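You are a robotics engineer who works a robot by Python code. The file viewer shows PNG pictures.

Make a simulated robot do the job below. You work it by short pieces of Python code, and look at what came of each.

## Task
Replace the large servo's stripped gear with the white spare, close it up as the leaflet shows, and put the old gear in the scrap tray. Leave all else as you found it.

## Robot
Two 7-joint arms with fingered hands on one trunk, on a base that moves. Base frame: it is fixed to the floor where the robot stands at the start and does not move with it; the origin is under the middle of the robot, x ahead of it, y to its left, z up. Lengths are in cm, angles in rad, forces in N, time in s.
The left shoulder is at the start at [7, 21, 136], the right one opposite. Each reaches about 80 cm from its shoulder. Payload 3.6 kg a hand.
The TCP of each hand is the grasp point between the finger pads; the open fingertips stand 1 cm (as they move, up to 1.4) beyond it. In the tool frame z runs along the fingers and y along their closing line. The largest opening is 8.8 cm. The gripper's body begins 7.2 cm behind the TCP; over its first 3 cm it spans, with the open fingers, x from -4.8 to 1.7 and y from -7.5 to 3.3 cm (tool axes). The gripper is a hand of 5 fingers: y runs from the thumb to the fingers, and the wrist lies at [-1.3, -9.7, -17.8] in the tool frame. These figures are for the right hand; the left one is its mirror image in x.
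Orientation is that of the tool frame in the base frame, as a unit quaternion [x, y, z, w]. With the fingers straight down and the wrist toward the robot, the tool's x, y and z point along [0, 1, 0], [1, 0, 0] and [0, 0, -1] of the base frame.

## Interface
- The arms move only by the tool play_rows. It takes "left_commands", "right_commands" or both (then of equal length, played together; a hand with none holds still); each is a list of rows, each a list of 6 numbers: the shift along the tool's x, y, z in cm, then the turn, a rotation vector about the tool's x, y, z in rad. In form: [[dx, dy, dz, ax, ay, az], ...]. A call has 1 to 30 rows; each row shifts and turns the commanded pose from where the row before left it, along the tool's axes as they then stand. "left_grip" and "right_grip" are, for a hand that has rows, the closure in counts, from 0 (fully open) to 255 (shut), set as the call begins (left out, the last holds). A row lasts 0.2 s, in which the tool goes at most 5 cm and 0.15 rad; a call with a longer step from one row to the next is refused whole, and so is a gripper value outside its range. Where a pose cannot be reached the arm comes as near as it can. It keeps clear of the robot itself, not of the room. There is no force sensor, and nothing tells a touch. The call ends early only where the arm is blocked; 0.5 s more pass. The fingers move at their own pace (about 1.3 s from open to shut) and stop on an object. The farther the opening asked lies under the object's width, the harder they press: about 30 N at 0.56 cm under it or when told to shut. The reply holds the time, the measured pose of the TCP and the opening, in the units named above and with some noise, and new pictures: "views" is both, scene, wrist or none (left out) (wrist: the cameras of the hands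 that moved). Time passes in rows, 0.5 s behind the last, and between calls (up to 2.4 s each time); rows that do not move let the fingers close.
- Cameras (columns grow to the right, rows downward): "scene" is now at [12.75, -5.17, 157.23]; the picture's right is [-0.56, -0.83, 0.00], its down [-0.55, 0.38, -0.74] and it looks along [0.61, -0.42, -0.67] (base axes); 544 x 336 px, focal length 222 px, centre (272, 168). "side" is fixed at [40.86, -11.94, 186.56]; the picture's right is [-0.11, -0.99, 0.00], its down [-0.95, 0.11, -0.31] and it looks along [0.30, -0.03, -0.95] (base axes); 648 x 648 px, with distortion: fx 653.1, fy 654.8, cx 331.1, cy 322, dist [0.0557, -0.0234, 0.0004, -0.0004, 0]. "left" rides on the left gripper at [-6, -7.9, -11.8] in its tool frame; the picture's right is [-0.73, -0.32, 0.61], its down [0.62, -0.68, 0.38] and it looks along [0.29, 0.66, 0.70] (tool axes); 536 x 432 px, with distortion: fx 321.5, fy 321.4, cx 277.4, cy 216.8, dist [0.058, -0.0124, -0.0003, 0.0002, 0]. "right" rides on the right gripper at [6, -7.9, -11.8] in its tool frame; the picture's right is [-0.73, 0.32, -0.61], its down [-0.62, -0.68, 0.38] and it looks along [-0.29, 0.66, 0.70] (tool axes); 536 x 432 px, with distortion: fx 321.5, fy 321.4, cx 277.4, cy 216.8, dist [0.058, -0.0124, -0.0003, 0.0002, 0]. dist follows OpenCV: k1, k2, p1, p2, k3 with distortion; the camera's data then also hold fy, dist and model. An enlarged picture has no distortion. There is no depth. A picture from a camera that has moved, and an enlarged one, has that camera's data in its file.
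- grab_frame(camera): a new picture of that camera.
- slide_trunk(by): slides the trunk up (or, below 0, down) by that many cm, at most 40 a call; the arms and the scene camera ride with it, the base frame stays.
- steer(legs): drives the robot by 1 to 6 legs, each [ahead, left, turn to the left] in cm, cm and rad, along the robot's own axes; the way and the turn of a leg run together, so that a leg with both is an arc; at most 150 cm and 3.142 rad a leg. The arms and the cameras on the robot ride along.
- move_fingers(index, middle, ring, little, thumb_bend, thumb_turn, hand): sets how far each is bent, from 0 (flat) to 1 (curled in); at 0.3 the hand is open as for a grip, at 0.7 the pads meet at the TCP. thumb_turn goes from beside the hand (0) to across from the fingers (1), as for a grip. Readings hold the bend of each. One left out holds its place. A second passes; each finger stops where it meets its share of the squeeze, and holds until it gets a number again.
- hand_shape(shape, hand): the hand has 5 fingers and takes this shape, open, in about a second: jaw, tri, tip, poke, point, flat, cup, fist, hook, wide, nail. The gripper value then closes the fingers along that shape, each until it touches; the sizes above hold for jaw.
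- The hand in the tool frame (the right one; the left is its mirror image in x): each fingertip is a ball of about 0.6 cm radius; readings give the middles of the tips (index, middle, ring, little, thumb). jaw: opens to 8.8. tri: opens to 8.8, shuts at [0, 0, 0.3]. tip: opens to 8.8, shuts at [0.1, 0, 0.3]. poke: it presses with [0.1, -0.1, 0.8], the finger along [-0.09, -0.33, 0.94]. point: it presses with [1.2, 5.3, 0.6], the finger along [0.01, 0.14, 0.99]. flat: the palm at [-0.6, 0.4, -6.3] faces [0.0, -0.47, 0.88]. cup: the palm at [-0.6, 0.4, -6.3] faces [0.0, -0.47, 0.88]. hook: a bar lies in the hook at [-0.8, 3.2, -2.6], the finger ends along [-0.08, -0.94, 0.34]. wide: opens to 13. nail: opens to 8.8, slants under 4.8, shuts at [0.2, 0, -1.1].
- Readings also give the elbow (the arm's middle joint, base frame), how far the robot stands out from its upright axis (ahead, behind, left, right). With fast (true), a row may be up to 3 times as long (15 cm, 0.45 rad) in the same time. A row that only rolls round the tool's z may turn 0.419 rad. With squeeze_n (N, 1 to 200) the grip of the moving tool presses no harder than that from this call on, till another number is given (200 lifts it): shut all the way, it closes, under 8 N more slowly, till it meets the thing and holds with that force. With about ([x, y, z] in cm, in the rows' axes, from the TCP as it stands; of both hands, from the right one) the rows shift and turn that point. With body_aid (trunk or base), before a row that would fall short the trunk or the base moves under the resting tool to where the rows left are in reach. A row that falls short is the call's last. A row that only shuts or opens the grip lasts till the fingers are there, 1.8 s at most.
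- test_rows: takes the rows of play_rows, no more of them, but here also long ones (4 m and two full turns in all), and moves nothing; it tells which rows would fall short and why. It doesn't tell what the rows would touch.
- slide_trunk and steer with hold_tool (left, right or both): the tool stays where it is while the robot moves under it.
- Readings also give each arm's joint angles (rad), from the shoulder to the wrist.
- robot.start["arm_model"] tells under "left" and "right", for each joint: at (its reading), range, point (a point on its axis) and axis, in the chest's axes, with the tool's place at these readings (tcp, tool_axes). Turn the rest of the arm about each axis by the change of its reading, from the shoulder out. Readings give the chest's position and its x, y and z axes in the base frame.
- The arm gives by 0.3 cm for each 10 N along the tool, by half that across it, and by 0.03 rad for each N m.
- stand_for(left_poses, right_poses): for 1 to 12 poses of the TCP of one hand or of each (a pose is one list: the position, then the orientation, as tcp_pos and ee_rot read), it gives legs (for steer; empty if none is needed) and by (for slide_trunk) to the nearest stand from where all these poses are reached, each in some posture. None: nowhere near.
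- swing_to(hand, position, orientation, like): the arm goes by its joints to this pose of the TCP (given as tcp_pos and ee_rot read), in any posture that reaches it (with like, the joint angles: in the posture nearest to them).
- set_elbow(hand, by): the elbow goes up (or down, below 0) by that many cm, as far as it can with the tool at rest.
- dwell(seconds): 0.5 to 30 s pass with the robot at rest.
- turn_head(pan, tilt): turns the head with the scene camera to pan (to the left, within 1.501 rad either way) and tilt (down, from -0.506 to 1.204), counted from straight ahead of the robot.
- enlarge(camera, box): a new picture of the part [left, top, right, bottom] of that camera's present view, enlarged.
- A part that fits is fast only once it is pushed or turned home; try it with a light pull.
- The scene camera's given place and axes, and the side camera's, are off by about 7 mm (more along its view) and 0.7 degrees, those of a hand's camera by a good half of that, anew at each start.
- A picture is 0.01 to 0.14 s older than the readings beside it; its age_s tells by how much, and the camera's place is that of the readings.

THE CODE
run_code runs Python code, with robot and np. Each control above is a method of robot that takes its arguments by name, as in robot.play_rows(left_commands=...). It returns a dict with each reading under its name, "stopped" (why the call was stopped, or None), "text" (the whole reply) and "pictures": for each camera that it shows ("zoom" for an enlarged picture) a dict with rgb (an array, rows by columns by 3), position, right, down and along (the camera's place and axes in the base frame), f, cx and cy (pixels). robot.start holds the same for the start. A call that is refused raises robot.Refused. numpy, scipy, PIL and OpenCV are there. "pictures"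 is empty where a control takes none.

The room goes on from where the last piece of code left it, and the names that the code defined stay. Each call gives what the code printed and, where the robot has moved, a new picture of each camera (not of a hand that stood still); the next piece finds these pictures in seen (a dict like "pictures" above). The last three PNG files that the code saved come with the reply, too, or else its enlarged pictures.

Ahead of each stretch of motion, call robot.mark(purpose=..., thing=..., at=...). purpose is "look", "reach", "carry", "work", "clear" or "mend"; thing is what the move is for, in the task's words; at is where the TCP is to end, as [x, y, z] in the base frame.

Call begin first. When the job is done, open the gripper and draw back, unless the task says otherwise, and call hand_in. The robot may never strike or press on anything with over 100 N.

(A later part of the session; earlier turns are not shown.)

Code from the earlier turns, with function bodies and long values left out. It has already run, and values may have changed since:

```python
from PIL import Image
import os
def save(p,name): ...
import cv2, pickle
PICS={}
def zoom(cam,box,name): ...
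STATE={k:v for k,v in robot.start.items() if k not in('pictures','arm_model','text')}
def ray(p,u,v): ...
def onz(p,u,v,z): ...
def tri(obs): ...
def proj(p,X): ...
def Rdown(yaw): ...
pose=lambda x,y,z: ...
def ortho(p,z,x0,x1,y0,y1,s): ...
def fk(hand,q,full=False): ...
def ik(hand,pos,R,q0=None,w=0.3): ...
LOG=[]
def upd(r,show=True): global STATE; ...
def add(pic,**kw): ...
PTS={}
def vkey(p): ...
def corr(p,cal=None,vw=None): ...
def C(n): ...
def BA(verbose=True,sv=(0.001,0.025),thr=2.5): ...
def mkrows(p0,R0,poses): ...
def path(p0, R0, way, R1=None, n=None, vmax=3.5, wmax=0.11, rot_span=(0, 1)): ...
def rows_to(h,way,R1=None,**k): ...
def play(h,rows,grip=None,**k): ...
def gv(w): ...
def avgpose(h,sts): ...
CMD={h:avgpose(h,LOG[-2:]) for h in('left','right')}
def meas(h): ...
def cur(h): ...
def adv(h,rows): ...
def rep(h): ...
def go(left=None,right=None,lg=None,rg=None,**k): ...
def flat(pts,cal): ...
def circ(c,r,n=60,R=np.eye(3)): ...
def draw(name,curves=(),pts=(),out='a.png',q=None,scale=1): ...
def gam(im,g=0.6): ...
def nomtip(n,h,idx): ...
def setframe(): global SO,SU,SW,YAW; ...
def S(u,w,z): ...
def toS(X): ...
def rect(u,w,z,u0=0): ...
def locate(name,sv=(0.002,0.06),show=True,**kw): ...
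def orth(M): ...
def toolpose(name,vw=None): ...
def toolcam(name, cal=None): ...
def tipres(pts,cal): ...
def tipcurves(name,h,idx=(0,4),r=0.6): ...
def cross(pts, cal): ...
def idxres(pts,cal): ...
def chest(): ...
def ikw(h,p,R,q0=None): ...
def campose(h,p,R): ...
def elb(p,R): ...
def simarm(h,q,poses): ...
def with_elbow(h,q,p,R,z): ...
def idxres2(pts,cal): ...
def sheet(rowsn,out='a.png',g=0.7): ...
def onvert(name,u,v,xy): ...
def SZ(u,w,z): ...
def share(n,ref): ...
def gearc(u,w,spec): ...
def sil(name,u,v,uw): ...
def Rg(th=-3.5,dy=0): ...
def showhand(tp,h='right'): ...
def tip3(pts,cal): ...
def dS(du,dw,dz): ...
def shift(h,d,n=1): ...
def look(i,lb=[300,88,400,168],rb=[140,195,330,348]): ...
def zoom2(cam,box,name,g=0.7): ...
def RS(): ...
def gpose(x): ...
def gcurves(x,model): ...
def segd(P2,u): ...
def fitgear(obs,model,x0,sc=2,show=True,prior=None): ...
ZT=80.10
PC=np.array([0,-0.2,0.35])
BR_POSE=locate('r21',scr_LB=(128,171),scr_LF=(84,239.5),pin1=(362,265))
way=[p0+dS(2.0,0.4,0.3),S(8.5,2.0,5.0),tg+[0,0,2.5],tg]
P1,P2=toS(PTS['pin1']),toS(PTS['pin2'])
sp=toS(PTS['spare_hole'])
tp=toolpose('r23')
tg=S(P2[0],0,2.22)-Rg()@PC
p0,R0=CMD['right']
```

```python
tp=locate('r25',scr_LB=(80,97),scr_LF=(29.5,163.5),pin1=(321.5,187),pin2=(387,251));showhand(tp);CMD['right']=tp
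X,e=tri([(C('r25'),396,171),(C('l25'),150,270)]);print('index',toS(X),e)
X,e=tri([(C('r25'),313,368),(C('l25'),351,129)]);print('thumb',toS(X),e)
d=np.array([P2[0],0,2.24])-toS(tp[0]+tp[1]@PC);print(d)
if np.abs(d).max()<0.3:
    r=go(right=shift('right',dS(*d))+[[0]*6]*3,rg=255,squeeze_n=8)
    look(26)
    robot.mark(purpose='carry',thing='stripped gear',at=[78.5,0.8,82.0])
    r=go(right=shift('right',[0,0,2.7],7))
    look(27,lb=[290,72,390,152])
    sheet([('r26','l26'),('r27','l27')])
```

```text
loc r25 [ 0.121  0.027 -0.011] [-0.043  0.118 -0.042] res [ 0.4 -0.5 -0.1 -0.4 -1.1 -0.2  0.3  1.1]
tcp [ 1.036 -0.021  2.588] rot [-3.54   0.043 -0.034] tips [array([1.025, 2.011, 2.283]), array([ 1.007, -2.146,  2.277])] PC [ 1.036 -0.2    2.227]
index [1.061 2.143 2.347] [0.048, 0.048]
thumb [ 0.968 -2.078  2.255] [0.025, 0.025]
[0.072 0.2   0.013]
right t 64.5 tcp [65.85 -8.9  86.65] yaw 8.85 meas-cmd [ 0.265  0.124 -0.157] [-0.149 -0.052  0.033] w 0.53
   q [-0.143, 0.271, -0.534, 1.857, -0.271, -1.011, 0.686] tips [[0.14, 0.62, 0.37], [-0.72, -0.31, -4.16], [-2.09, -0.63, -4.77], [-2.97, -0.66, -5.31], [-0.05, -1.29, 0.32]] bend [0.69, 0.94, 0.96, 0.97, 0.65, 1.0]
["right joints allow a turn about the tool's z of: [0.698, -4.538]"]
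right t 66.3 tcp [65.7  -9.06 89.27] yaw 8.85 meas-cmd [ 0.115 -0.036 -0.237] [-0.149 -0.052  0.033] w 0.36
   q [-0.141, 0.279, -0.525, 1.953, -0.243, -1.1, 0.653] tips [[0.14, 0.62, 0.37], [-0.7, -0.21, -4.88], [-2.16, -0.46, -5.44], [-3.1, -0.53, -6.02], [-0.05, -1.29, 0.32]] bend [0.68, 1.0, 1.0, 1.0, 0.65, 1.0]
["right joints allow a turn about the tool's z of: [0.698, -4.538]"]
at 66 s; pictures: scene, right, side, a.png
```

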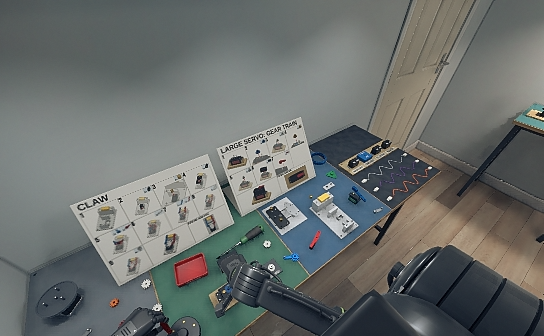

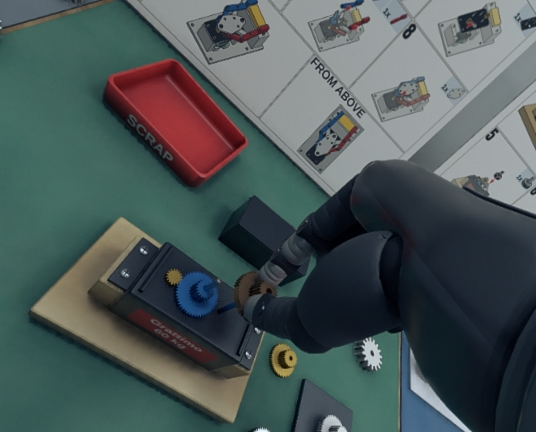

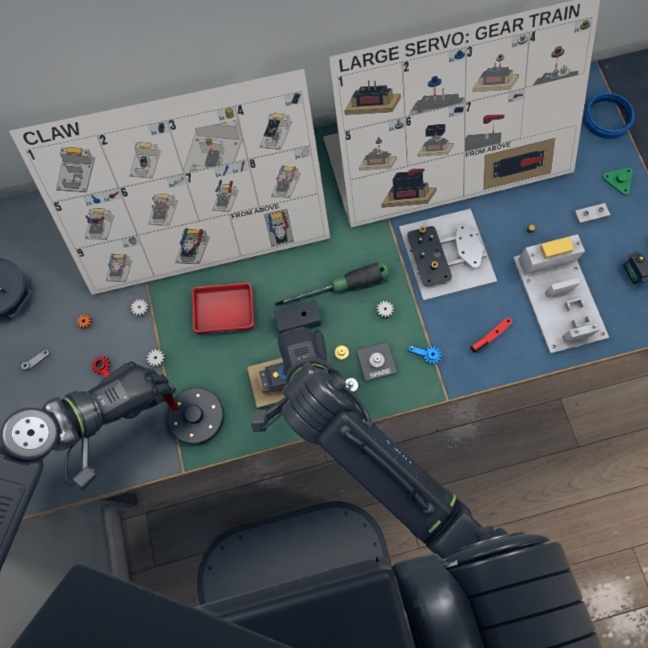

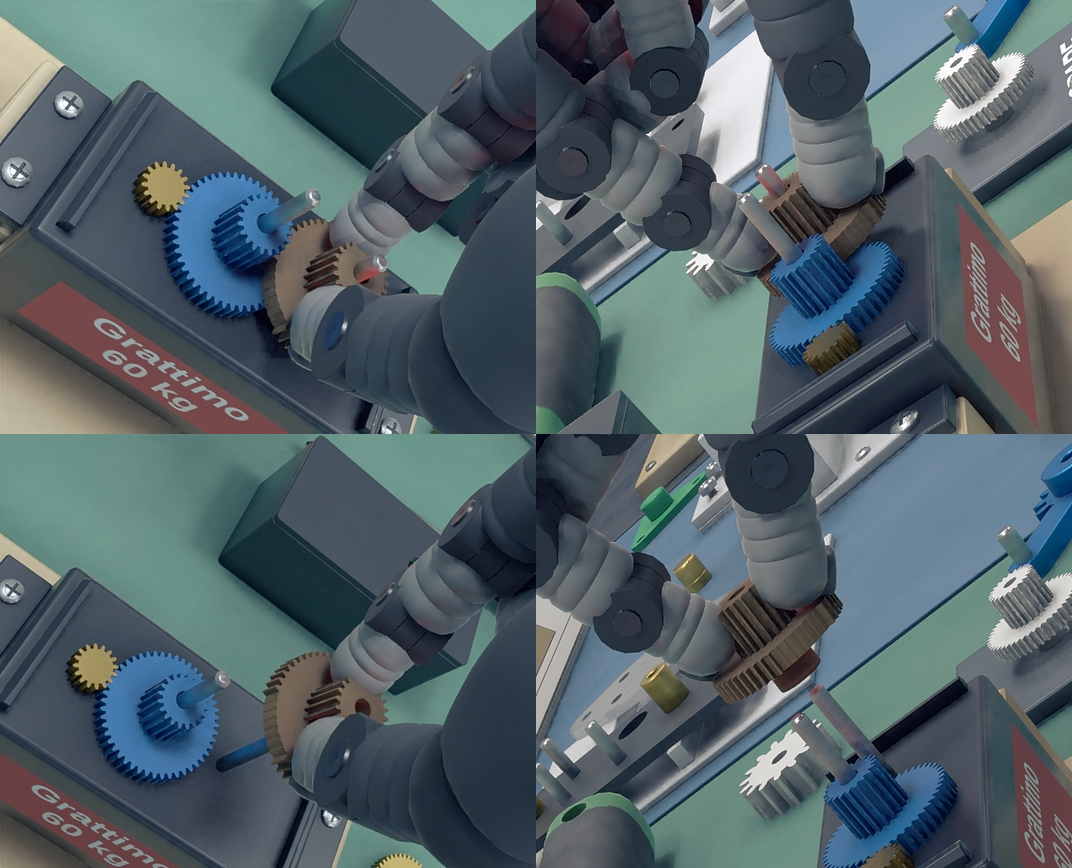

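```python
OLD_POSE=locate('r26',scr_LB=(69,103),scr_LF=(17,171),pin1=(314,197),pin2=(381,262));showhand(OLD_POSE)
tp=locate('r27',scr_LB=(11,156),pin1=(223,245),scr_RB=(331,383));showhand(tp);CMD['right']=tp
# tray rim corners: side and right cameras
for a,b in[((293,66),(105,88)),((507,46),(178,59)),((518,204),(247,143)),((303,222),(196,184))]: pass
p=dict(seen['right']);p['cam']='right';PICS['r27f']=p
for uv in[(296,66),(505,48),(516,203),(302,220)]: print(onz(C('s0_tray'),*uv,82.0))
for uv in[(106,76),(178,59),(247,143),(195,177)]: print(onz(C('r27f'),*uv,82.0))
for uv in[(318,84),(498,72),(506,200),(320,212)]: print(onz(C('s0_tray'),*uv,80.35))
p0,R0=CMD['right'];Rt=Rg(-3.5,32);tg=np.array([78.4,1.2,82.5])
way=[p0+[0,0,2.0],(75,-1.5,89.5),tg+[0,0,3],tg]
ps=path(p0,R0,way,Rt,n=15,rot_span=(0.08,0.7));Rr_=mkrows(p0,R0,ps)
print(robot.test_rows(right_commands=Rr_)['text']);print(simarm('right',STATE['right_joint angles'],ps)[-1])
print([campose('right',*x)['position'].round(1).tolist() for x in ps[4::2]]);print([toS(x[0]).round(1).tolist() for x in ps[:8]])
```

```text
loc r26 [-0.017  0.065  0.031] [-0.06   0.024 -0.009] res [-0.1  0.4 -0.2  0.1 -0.8 -0.8  0.9  0.4]
tcp [1.125 0.289 2.482] rot [-3.531  0.028 -0.019] tips [array([0.984, 0.93 , 2.151]), array([ 1.175, -0.979,  2.083])] PC [1.125 0.111 2.12 ]
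loc r27 [-0.005  0.004  0.071] [-0.025  0.036 -0.033] res [ 0.9 -0.8 -0.   0.3 -1.   0.4]
tcp [1.179 0.297 5.251] rot [-3.546 -0.175 -0.178] tips [array([1.038, 0.938, 4.92 ]), array([ 1.234, -0.971,  4.852])] PC [1.181 0.119 4.889]
[82.107  7.08  82.   ]
[81.935 -2.758 82.   ]
[74.246 -2.702 82.   ]
[74.507  7.161 82.   ]
[74.555  7.385 82.   ]
[82.503  7.002 82.   ]
[81.72  -2.596 82.   ]
[73.842 -2.061 82.   ]
[81.728  6.38  80.35 ]
[81.398 -2.193 80.35 ]
[74.971 -2.103 80.35 ]
[75.337  6.604 80.35 ]
every row is in reach
right fingertips at the last pose, as now bent (base frame): [[78.8, 1.7, 82.2], [78.5, 0.4, 87.4], [79.2, -0.9, 88.0], [79.8, -1.7, 88.5], [77.5, 0.4, 82.1]]
(array([ 49.365, -23.66 , 109.67 ]), array([ 0.46 ,  0.132, -0.758,  1.024,  0.426, -0.606, -0.013]), np.float64(5.768629603597403e-06))
[[58.9, -3.1, 102.6], [61.7, -2.2, 102.0], [64.8, -1.5, 100.5], [67.2, -0.1, 98.1], [67.8, 0.4, 95.5], [67.8, 0.4, 94.4]]
[[1.2, 0.3, 5.5], [1.2, 0.3, 6.3], [0.8, 1.0, 7.1], [-0.0, 2.3, 6.9], [-1.0, 3.9, 6.6], [-2.0, 5.7, 6.2], [-3.1, 7.5, 5.9], [-4.1, 9.4, 5.3]]
at 66 s; pictures: scene, side
```

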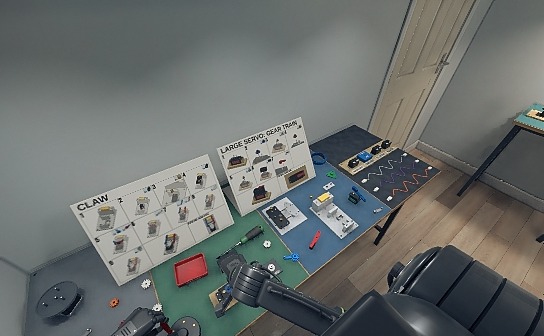

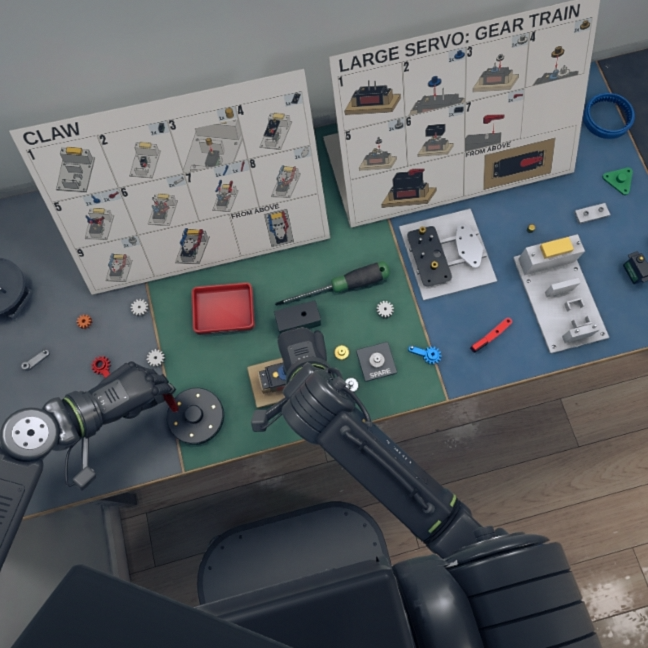

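```python
zoom2('right',[200,252,290,324],'r27z');zoom2('left',[292,72,381,144],'l27z');os.remove('r27z.png');os.remove('l27z.png')
tg=np.array([78.3,1.5,82.38])
way=[p0+[0,0,2.0],(75,-1.2,89.5),tg+[0,0,3],tg]
r=go(right=rows_to('right',way,Rt,n=15,rot_span=(0.08,0.7)))
zoom('right',[140,195,330,348],'r28');zoom('left',[200,150,330,255],'l28');share('l28','l8');sheet([('r28','l28')])
```

```text
right t 69.8 tcp [78.35  1.57 82.43] yaw 40.66 meas-cmd [0.05 0.07 0.05] [ 0.166  0.017 -0.105] w 0.01
   q [0.456, 0.129, -0.761, 1.037, 0.408, -0.611, 0.005] tips [[0.12, 0.45, 0.38], [-0.66, -0.3, -3.93], [-2.05, -0.56, -4.64], [-3.01, -0.75, -5.21], [0.0, -0.58, 0.33]] bend [0.68, 0.93, 0.95, 0.96, 0.7, 1.0]
["right joints allow a turn about the tool's z of: [0.698, -0.873]"]
at 70 s; pictures: scene, right, side, a.png
```

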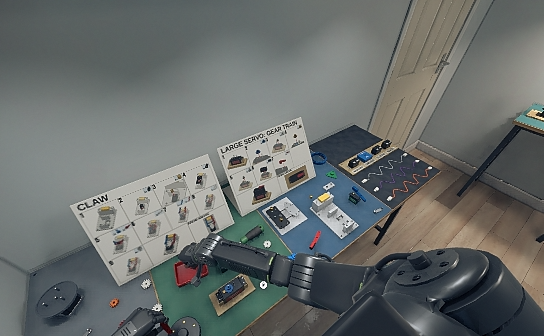

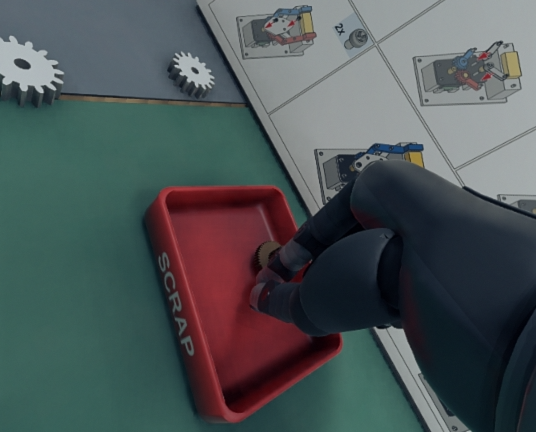

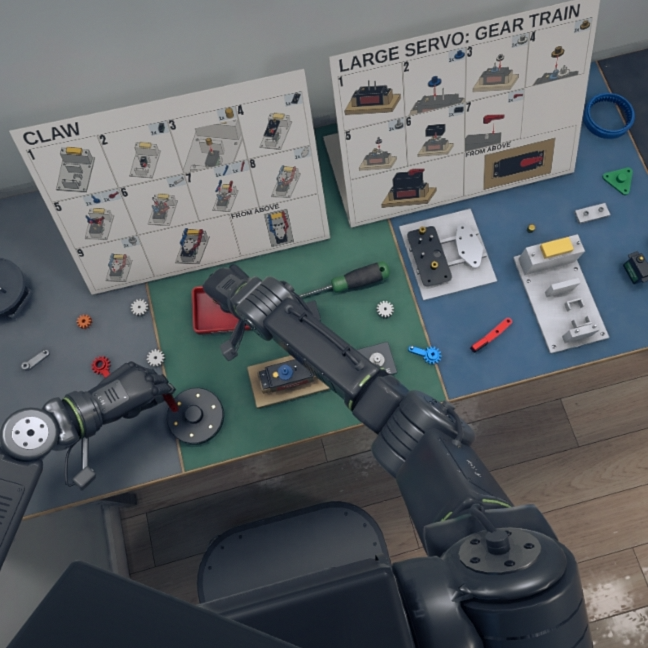

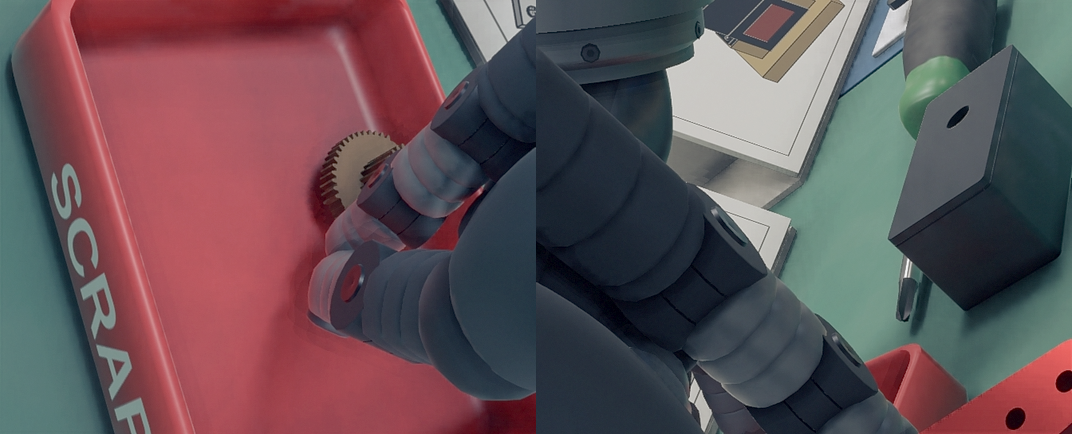

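```python
for n in('r27z','l27z'): Image.fromarray(cv2.resize(gam(PICS[n]['rgb'],0.7),None,fx=2,fy=2,interpolation=cv2.INTER_CUBIC)).save(n+'.png')
zoom2('right',[225,220,315,292],'r28z')
for s in LOG[-4:]: print(s['time'],s['right_grip_width'],s['right_fingertips'][0],s['right_fingertips'][4],s['right_bend'])
```

```text
64.5 0.53 [0.14, 0.62, 0.37] [-0.05, -1.29, 0.32] [0.69, 0.94, 0.96, 0.97, 0.65, 1.0]
66.3 0.36 [0.14, 0.62, 0.37] [-0.05, -1.29, 0.32] [0.68, 1.0, 1.0, 1.0, 0.65, 1.0]
69.8 0.01 [0.12, 0.45, 0.38] [0.0, -0.58, 0.33] [0.68, 0.93, 0.95, 0.96, 0.7, 1.0]
69.8 0.01 [0.12, 0.45, 0.38] [0.0, -0.58, 0.33] [0.68, 0.93, 0.95, 0.96, 0.7, 1.0]
at 70 s; pictures: r27z.png, l27z.png, r28z.png
```

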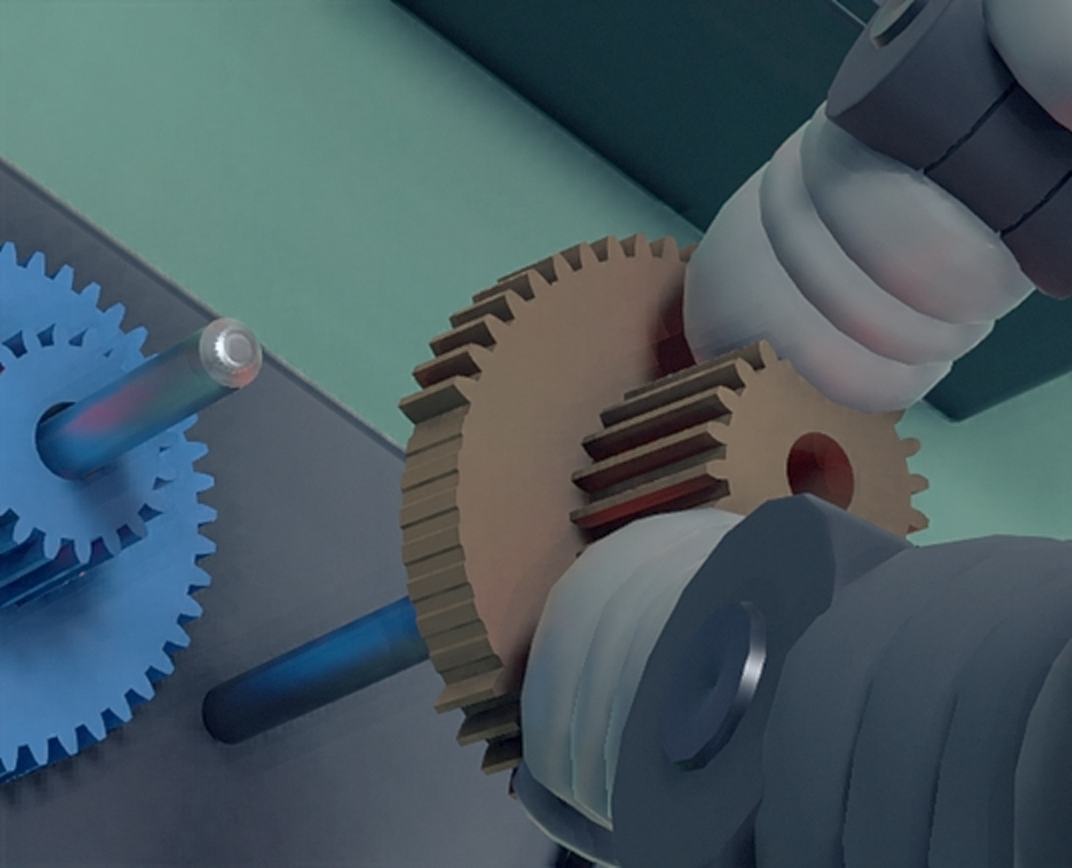

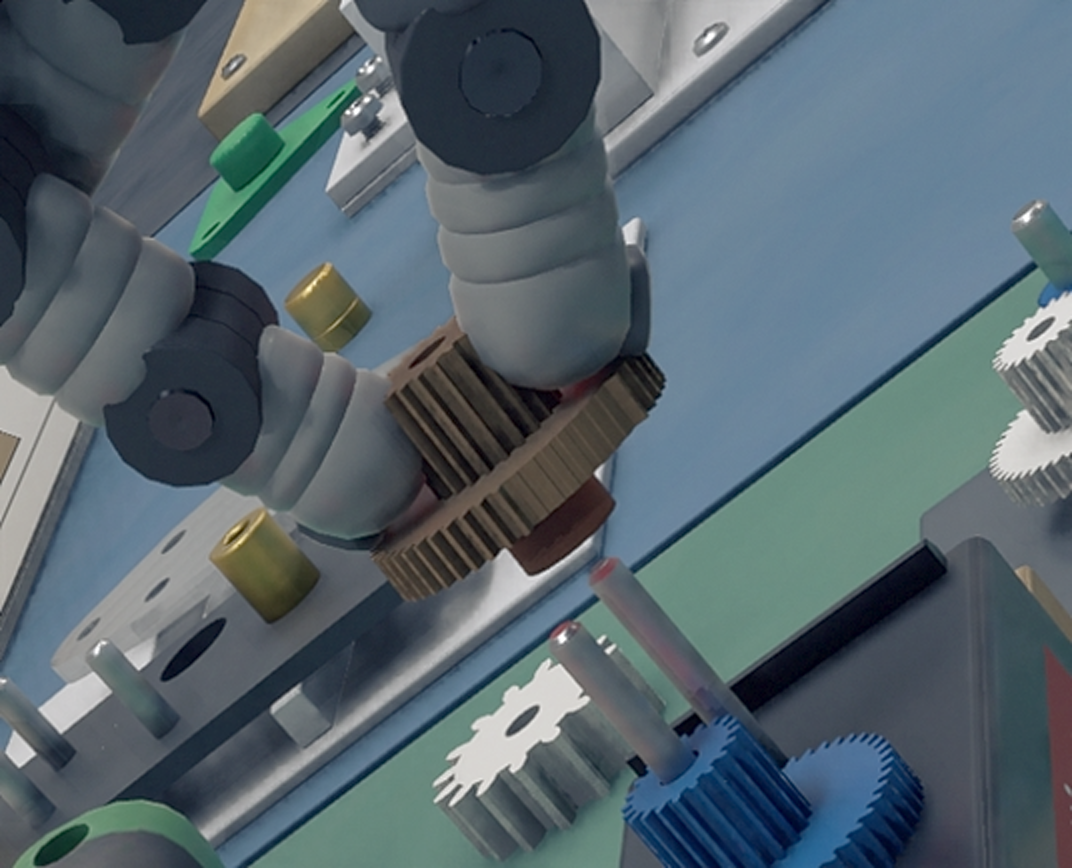

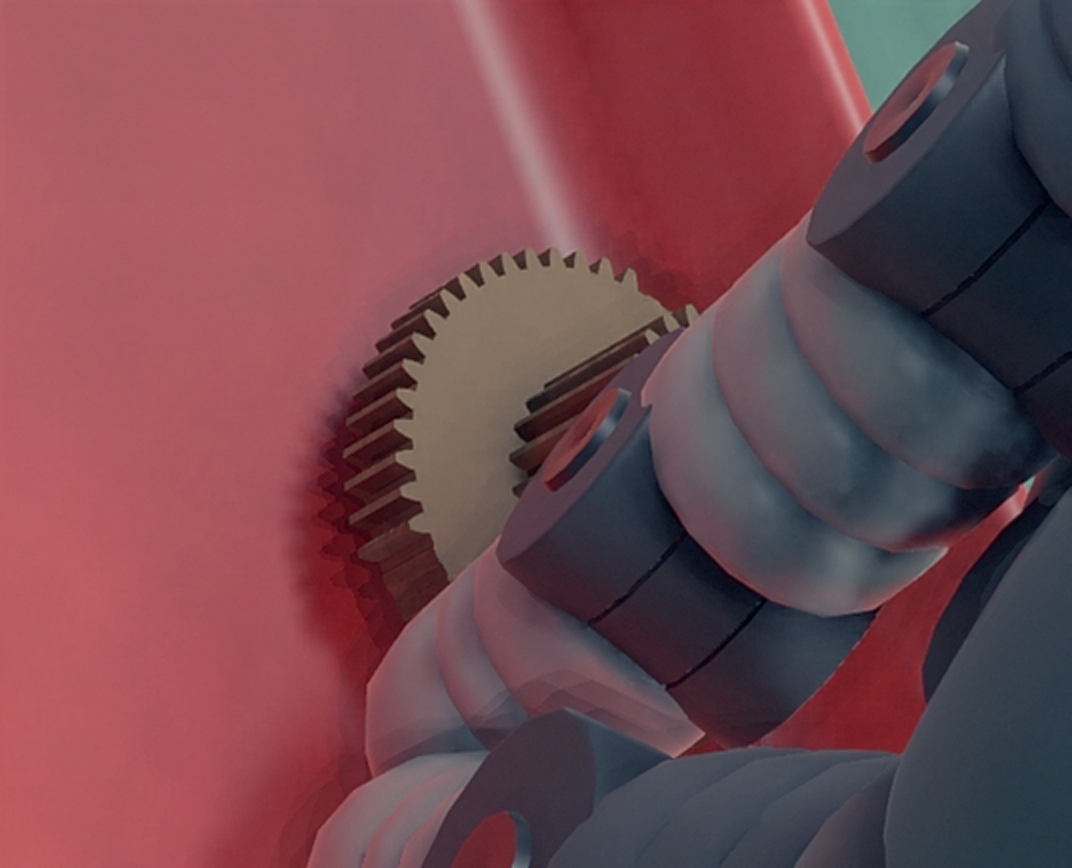

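```python
zoom('right',[0,20,240,130],'r28a');os.remove('r28a.png')
robot.mark(purpose='clear',thing='stripped gear',at=[74.5,-5,88])
p0,R0=CMD['right'];print(p0)
r=go(right=rows_to('right',[p0+[0,0,4.5],(75.5,-4,88.5)],Rg(-3.5,20),n=7,rot_span=(0.3,1)))
zoom2('right',[140,130,290,250],'r29');zoom('side',[170,255,278,363],'s29')
Image.fromarray(np.asarray(PICS['r28a']['rgb'])).save('a.png')
```

```text
[78.3   1.5  82.38]
right t 72.2 tcp [75.58 -4.08 88.46] yaw 28.92 meas-cmd [ 0.08 -0.08 -0.04] [ 0.139 -0.146  0.144] w 0.01
   q [0.255, 0.288, -0.641, 1.555, 0.18, -0.906, 0.311] tips [[0.17, 0.09, 0.3], [-0.62, -0.1, -4.75], [-2.05, -0.46, -5.36], [-3.1, -0.55, -5.66], [-0.09, -0.65, 0.16]] bend [0.7, 0.99, 1.0, 1.0, 0.7, 1.0]
["right joints allow a turn about the tool's z of: [0.873, -2.094]"]
at 74 s; pictures: scene, right, side, r29.png, s29.png, a.png
```

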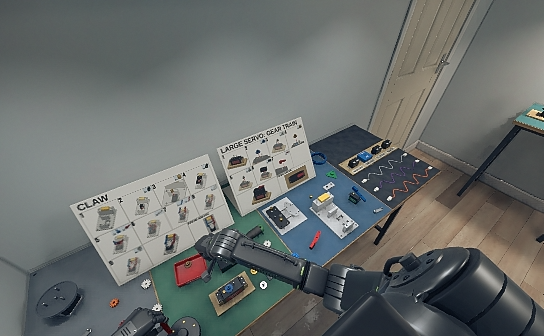

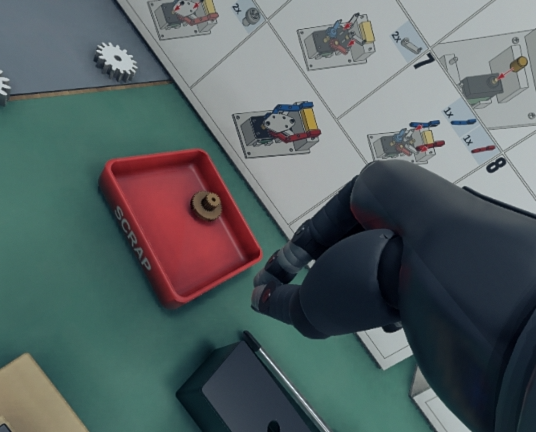

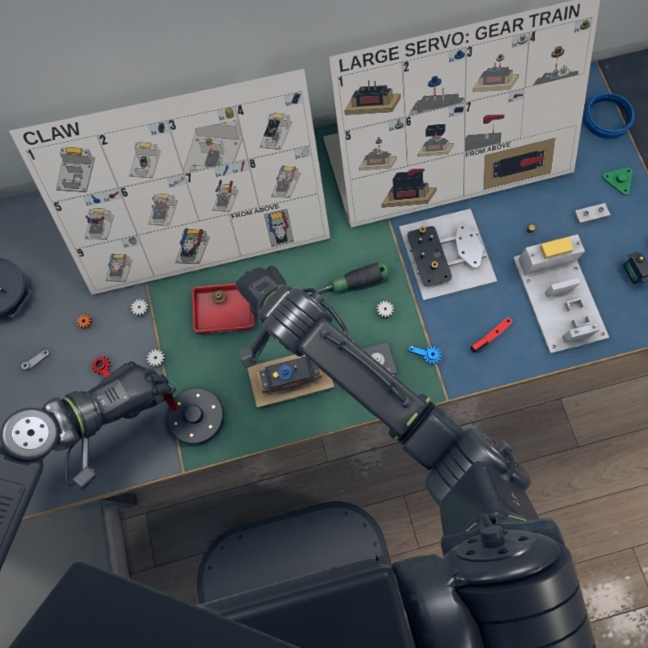

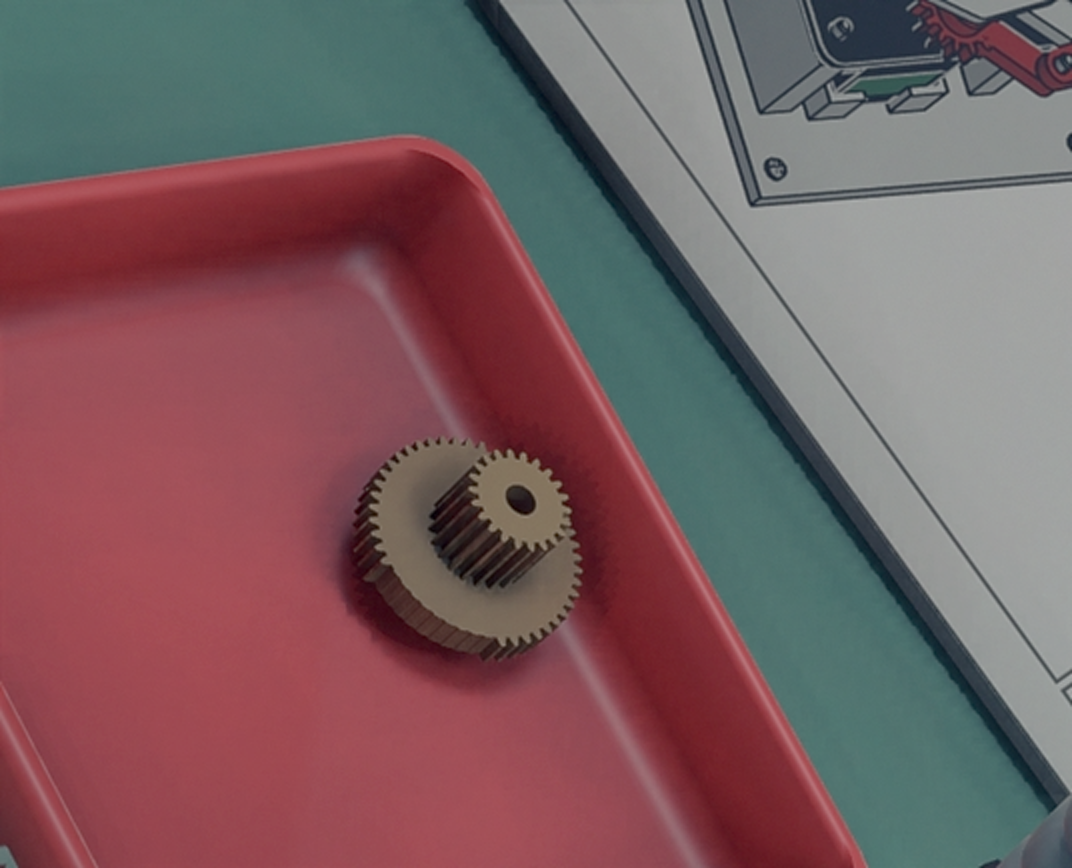

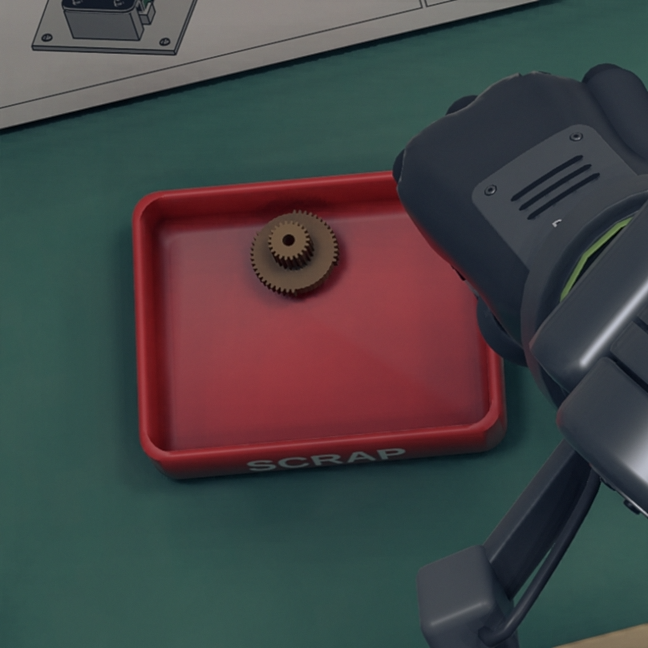

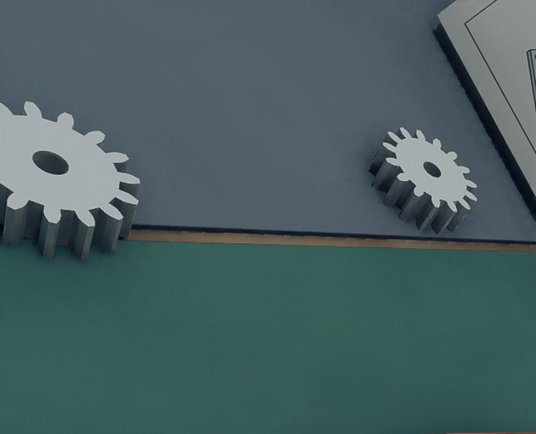

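```python
zoom('right',[75,25,165,97],'r29a');zoom('right',[215,365,305,432],'r29b');zoom('right',[0,330,110,418],'r29c')
for n in('r29a','r29b','r29c'): print(n,[(k,proj(C(n),PTS[k]).round(1)) for k in('g3','cvhole','base_LB')])
sheet([('r29a','r29b','r29c')])
print(locate('r28a',g2=(50,162),g3=(432,169))[0])
print(tri([(C('r29'),260.3,249.5),(C('s29'),289,240)]))
```

```text
r29a [('g3', array([[261.2, 197.2]])), ('cvhole', array([[1182.1, 2424.7]])), ('base_LB', array([[-267., 1945.]]))]
r29b [('g3', array([[ -561.2, -1796.3]])), ('cvhole', array([[345.5, 397.1]])), ('base_LB', array([[-1081.4,   -75.4]]))]
r29c [('g3', array([[  571. , -1330.7]])), ('cvhole', array([[1327.5,  499.3]])), ('base_LB', array([[137. , 105.2]]))]
loc r28a [ 0.089 -0.124 -0.059] [0.132 0.03  0.073] res [ 0.4 -0.1  0.2 -0.3]
[78.331  1.567 82.49 ]
(array([80.377,  2.852, 82.13 ]), [0.014, 0.014])
at 77 s; pictures: a.png
```

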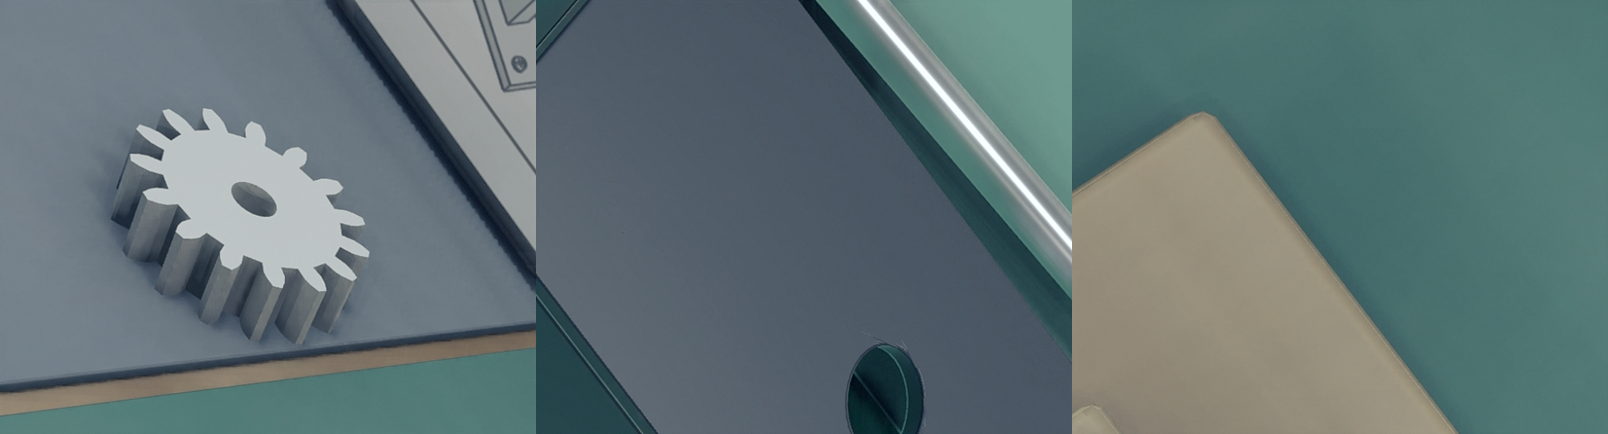

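```python
def crop(n,box,s=2.5):
    im=gam(PICS[n]['rgb'],0.65)[box[1]:box[3],box[0]:box[2]];im=cv2.resize(im,None,fx=s,fy=s,interpolation=cv2.INTER_CUBIC).copy()
    for x in range(0,im.shape[1],50): im[::4,x]=(255,255,0)
    for y in range(0,im.shape[0],50): im[y,::4]=(255,255,0)
    cv2.putText(im,n,(5,20),0,0.7,(255,255,255),2);return im
b=[245,185,415,365]
Image.fromarray(np.vstack([np.hstack([crop(n,b) for n in rw]) for rw in(('r21','r22','r23'),('r26','r27','r17'))])).save('a.png')
b=[150,90,330,320]
Image.fromarray(np.hstack([crop(n,b) for n in('l21','l22','l27')])).save('b.png')
for s in LOG:
    if s['time']>40: print(s['time'],s['right_grip_width'],s['right_fingertips'][0],s['right_fingertips'][4],s['right_bend'],'|',s['left_grip_width'],s['left_fingertips'][0],s['left_fingertips'][4])
```

```text
41.1 2.32 [0.02, 1.67, 0.27] [-0.04, -1.82, 0.2] [0.59, 0.93, 0.95, 0.96, 0.6, 1.0] | 0.73 [-0.14, 0.86, 0.44] [-0.09, -1.21, 0.19]
43.4 0.23 [0.06, 0.55, 0.48] [0.02, -1.01, 0.18] [0.68, 0.99, 1.0, 1.0, 0.67, 1.0] | 0.73 [-0.14, 0.86, 0.44] [-0.09, -1.21, 0.19]
44.8 0.22 [0.06, 0.55, 0.48] [-0.03, -0.9, 0.31] [0.68, 0.98, 1.0, 1.0, 0.67, 1.0] | 0.7 [-0.14, 0.86, 0.44] [-0.09, -1.21, 0.19]
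47.6 0.04 [0.06, 0.55, 0.48] [0.02, -1.03, 0.19] [0.65, 0.98, 1.0, 1.0, 0.67, 1.0] | 0.64 [-0.04, 0.68, 0.35] [0.05, -1.34, 0.22]
49.3 2.69 [0.14, 1.84, 0.39] [-0.04, -2.0, 0.24] [0.57, 0.93, 0.95, 0.96, 0.57, 1.0] | 0.59 [-0.12, 0.79, 0.42] [-0.21, -1.12, 0.13]
52.3 2.7 [-0.02, 2.07, 0.32] [-0.02, -2.09, 0.14] [0.56, 0.93, 0.95, 0.96, 0.57, 1.0] | 0.6 [-0.12, 0.67, 0.44] [-0.08, -1.32, 0.23]
53.6 0.57 [0.09, 0.75, 0.35] [0.0, -1.22, 0.21] [0.67, 0.95, 0.97, 0.97, 0.64, 1.0] | 0.6 [-0.18, 0.77, 0.46] [0.0, -1.23, 0.27]
55.3 0.52 [0.09, 0.75, 0.35] [0.0, -1.22, 0.21] [0.67, 1.0, 1.0, 1.0, 0.65, 1.0] | 0.6 [-0.18, 0.77, 0.46] [0.0, -1.23, 0.27]
58.5 0.52 [0.09, 0.75, 0.35] [0.09, -1.2, 0.28] [0.67, 1.0, 1.0, 1.0, 0.64, 1.0] | 0.6 [-0.18, 0.77, 0.46] [0.0, -1.23, 0.27]
60.4 2.92 [0.01, 2.01, 0.43] [0.03, -2.14, 0.18] [0.56, 0.93, 0.96, 0.97, 0.56, 1.0] | 0.6 [-0.18, 0.77, 0.46] [0.0, -1.23, 0.27]
63.2 2.92 [0.01, 2.01, 0.43] [0.03, -2.14, 0.18] [0.56, 0.93, 0.95, 0.97, 0.56, 1.0] | 0.6 [-0.18, 0.77, 0.46] [0.0, -1.23, 0.27]
64.5 0.53 [0.14, 0.62, 0.37] [-0.05, -1.29, 0.32] [0.69, 0.94, 0.96, 0.97, 0.65, 1.0] | 0.6 [-0.18, 0.77, 0.46] [0.0, -1.23, 0.27]
66.3 0.36 [0.14, 0.62, 0.37] [-0.05, -1.29, 0.32] [0.68, 1.0, 1.0, 1.0, 0.65, 1.0] | 0.6 [-0.18, 0.77, 0.46] [0.0, -1.23, 0.27]
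69.8 0.01 [0.12, 0.45, 0.38] [0.0, -0.58, 0.33] [0.68, 0.93, 0.95, 0.96, 0.7, 1.0] | 0.6 [-0.18, 0.77, 0.46] [0.0, -1.23, 0.27]
72.2 0.01 [0.17, 0.09, 0.3] [-0.09, -0.65, 0.16] [0.7, 0.99, 1.0, 1.0, 0.7, 1.0] | 0.6 [-0.18, 0.77, 0.46] [0.0, -1.23, 0.27]
72.2 0.01 [0.17, 0.09, 0.3] [-0.09, -0.65, 0.16] [0.7, 0.99, 1.0, 1.0, 0.7, 1.0] | 0.6 [-0.18, 0.77, 0.46] [0.0, -1.23, 0.27]
at 77 s; pictures: a.png, b.png
```

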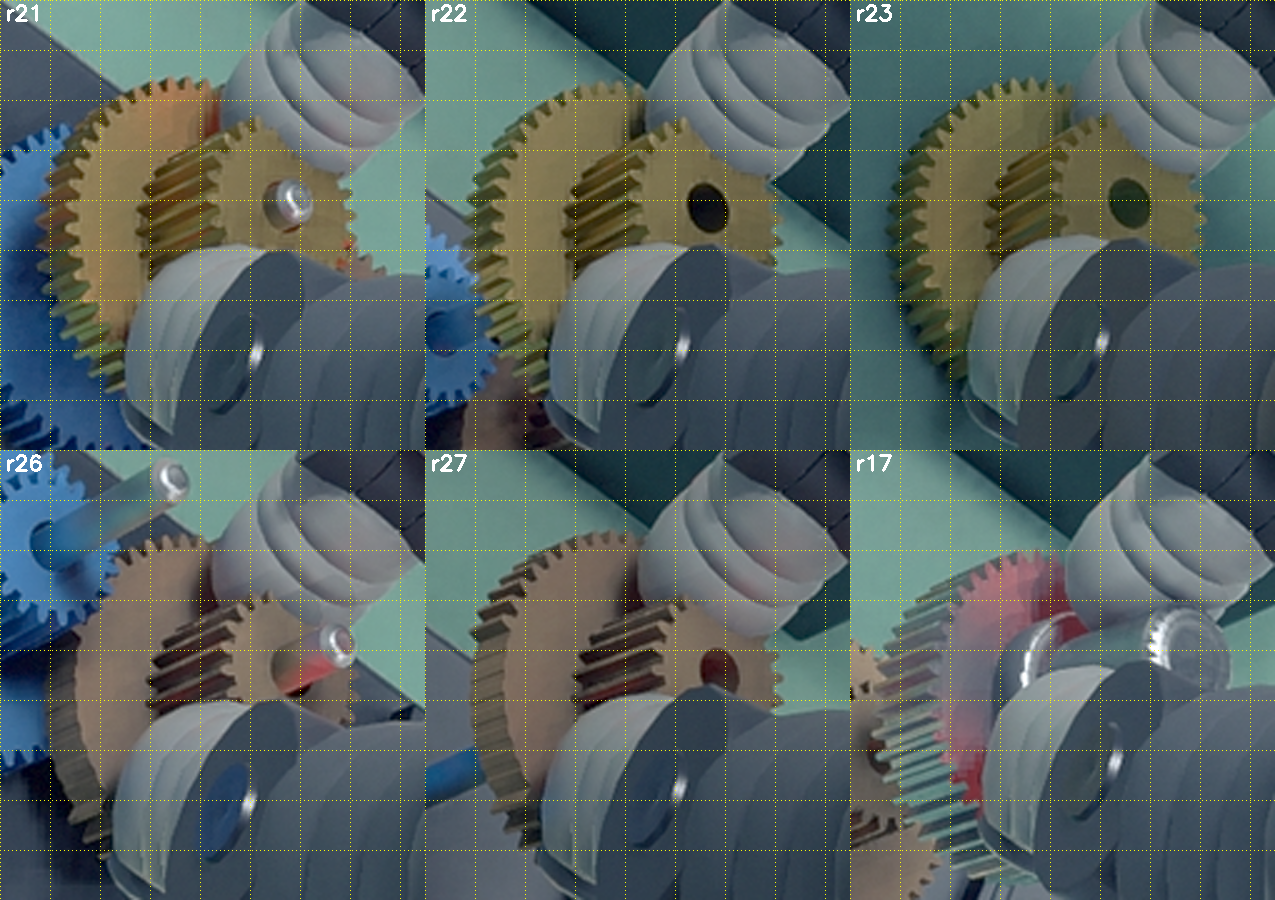

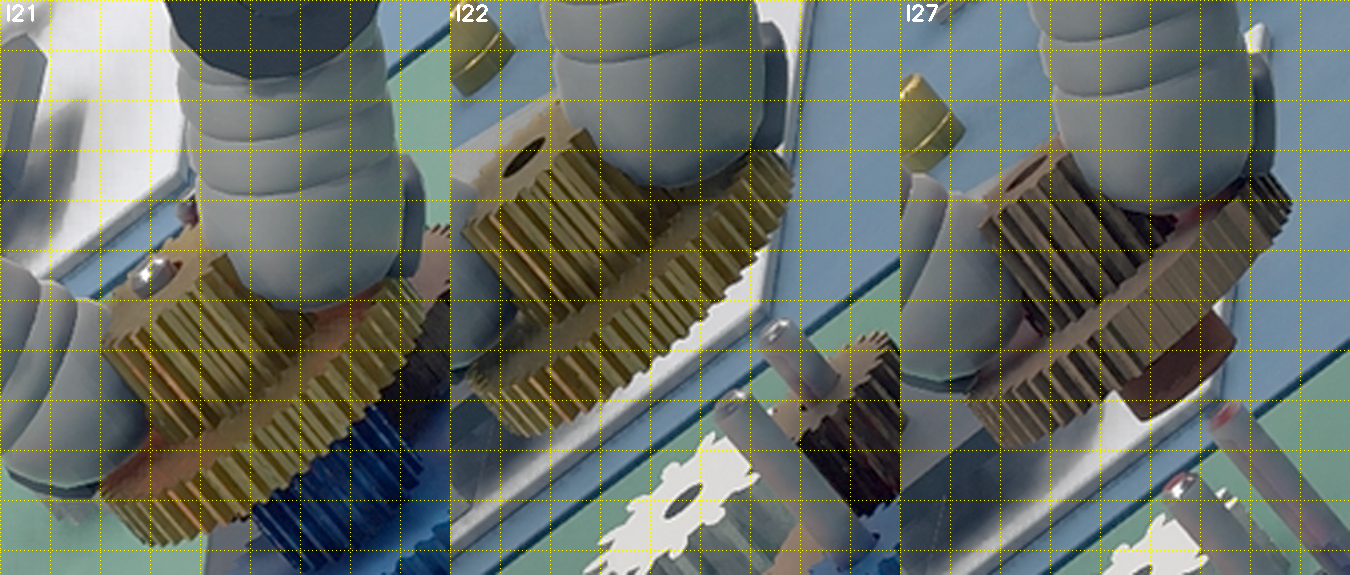

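```python
add('r29a',g3=(254,198));add('r29c',base_LB=(131,113))
CMD['right']=locate('r29a');print(tri([(C('r29'),260.3,249.5),(C('s29'),289,240)]))
print([s['chest position'] for s in LOG[-5:]])
sp=toS(PTS['spare_hole']);PCW=np.array([0.03,-0.12,0.3]);Rw=Rg(-2.5)
tg=S(sp[0],sp[1],-2.85)-Rw@PCW
robot.mark(purpose='reach',thing='white spare gear',at=list(tg))
r=go(right=rows_to('right',[SZ(10,3,88),tg+[0,0,3],tg],Rw,n=13,rot_span=(0,0.7)),rg=gv(3.7))
zoom('right',[190,215,340,336],'r30');zoom('left',[340,70,429,142],'l30');share('l30','l8');zoom('right',[20,20,200,300],'r30a')
sheet([('r30','l30','r30a')])
```

```text
loc r29a [ 0.025 -0.041 -0.114] [ 0.046  0.035 -0.007] res [ 0.2  0.1 -0.1 -0.2]
(array([80.377,  2.852, 82.13 ]), [0.014, 0.014])
[[24.07, -4.05, 136.16], [24.06, -4.06, 136.16], [23.92, -4.04, 136.09], [23.89, -4.08, 136.06], [23.89, -4.08, 136.06]]
right t 80.0 tcp [ 66.45 -22.35  81.76] yaw 9.01 meas-cmd [-0.138  0.119  0.099] [ 0.135 -0.092  0.236] w 3.66
   q [-0.241, 0.504, -0.342, 1.728, 0.014, -0.7, 0.581] tips [[-0.03, 2.42, 0.23], [-0.7, -0.41, -4.02], [-2.11, -0.66, -4.73], [-3.07, -0.69, -5.13], [0.04, -2.53, 0.36]] bend [0.52, 0.93, 0.95, 0.96, 0.54, 1.0]
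["right joints allow a turn about the tool's z of: [1.222, -0.698]"]
at 80 s; pictures: scene, right, side, a.png
```

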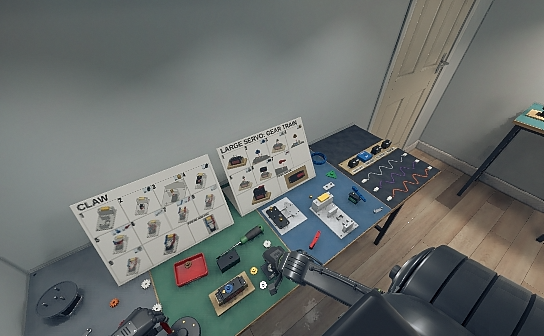

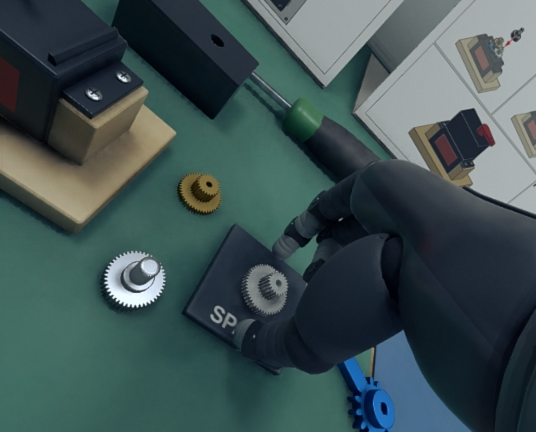

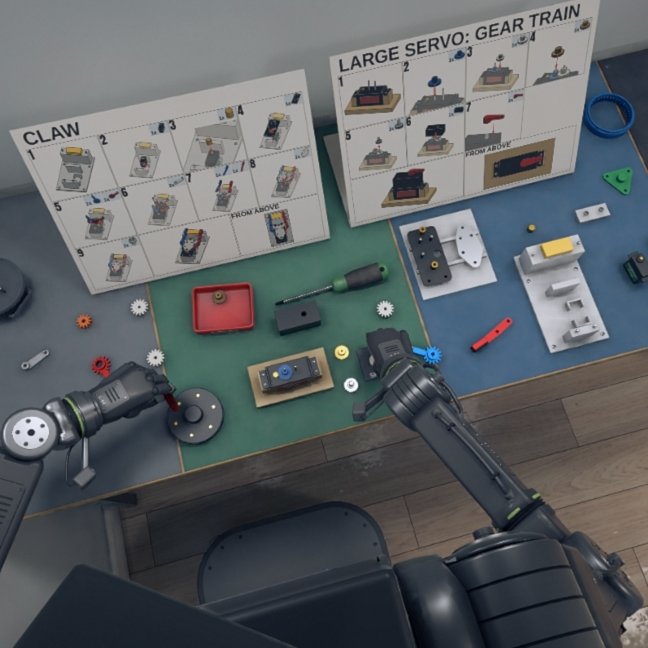

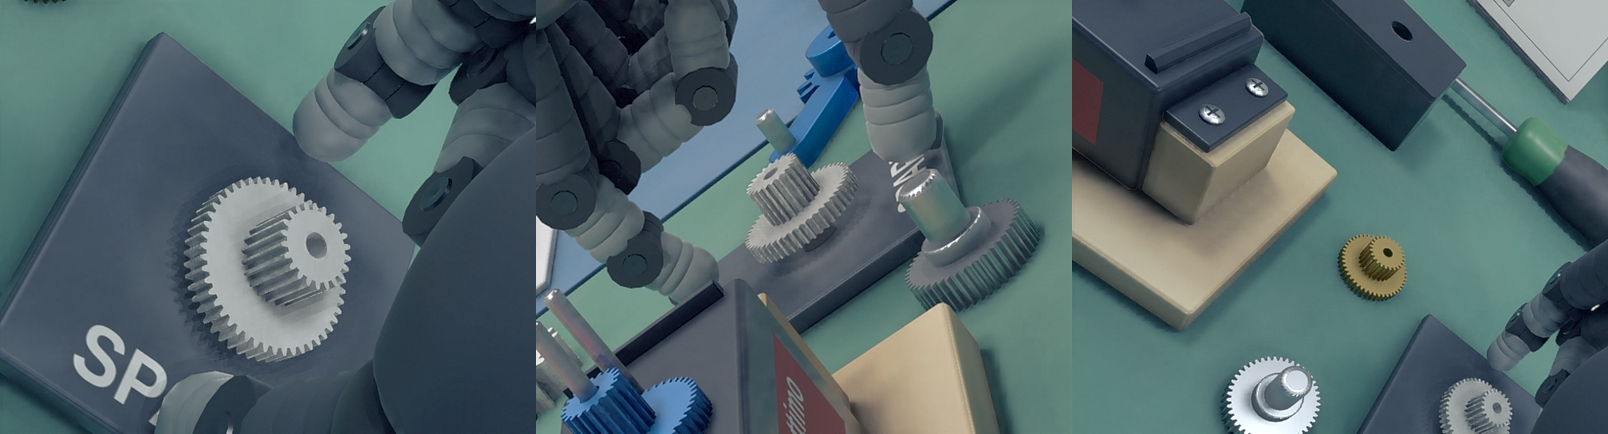

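```python
add('r30a',scr_RF=(141,113.5),scr_RB=(186,87),base_RB=(265,171),cvhole=(331,31));add('r30',spare_hole=(317,244.5),pad_BL=(164,32))
tp=locate('r30');showhand(tp);print('PCW',toS(tp[0]+tp[1]@PCW),sp)
print(proj(C('l30'),[PTS['spare_hole'],PTS['pin1']]))
X,e=tri([(C('r30'),329,125),(C('l30'),154,272)]);print('index',toS(X),e)
X,e=tri([(C('r30'),205,417),(C('l30'),365,129)]);print('thumb',toS(X),e)
zoom('side',[315,320,423,428],'s30');os.remove('s30.png')
print('brass',toS(onz(C('r30a'),315.5,253.5,ZT+1.4)),'grey',tri([(C('r30a'),226,381),(C('l30'),378,180)]))
M_W=[(0.38,0),(1.18,0.52),(1.18,1.04),(0.55,1.04),(0.55,1.91)]
ims=[]
for n in('r30','l30'):
    q=C(n);cv=gcurves([sp[0],sp[1],sp[2]-1.91,0,0],M_W)
    for i in(0,4):
        c=tp[0]+tp[1]@np.array(STATE['right_fingertips'][i]);d=c-q['position'];d/=np.linalg.norm(d);a=np.cross(d,[0,0,1.]);a/=np.linalg.norm(a);cv.append(circ(c,0.6,R=np.stack([a,np.cross(d,a),d],1)))
    draw(n,cv,out='tmp.png');ims.append(np.asarray(Image.open('tmp.png')).copy());os.remove('tmp.png')
Image.fromarray(gam(np.hstack(ims),0.7)).save('a.png')
```

```text
loc r30 [0.001 0.018 0.12 ] [-0.069  0.1    0.014] res [-0.5  0.3 -0.5 -0.6  0.8  1.5  0.3  0.4 -0.1 -1.2 -0.6  0.1]
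tcp [14.447 -0.998 -2.406] rot [-2.505  0.105 -0.185] tips [array([14.469,  1.43 , -2.53 ]), array([14.415, -3.51 , -2.876])] PC [14.447 -1.182 -2.764]
PCW [14.417 -1.105 -2.711] [14.518 -0.989 -1.899]
[[234.63  174.319]
 [ -3.282 327.33 ]]
index [14.382  1.43  -2.568] [0.056, 0.056]
thumb [14.337 -3.462 -2.73 ] [0.021, 0.021]
brass [ 9.279  1.717 -2.706] grey (array([ 62.893, -17.75 ,  82.238]), [0.009, 0.009])
at 80 s; pictures: a.png
```

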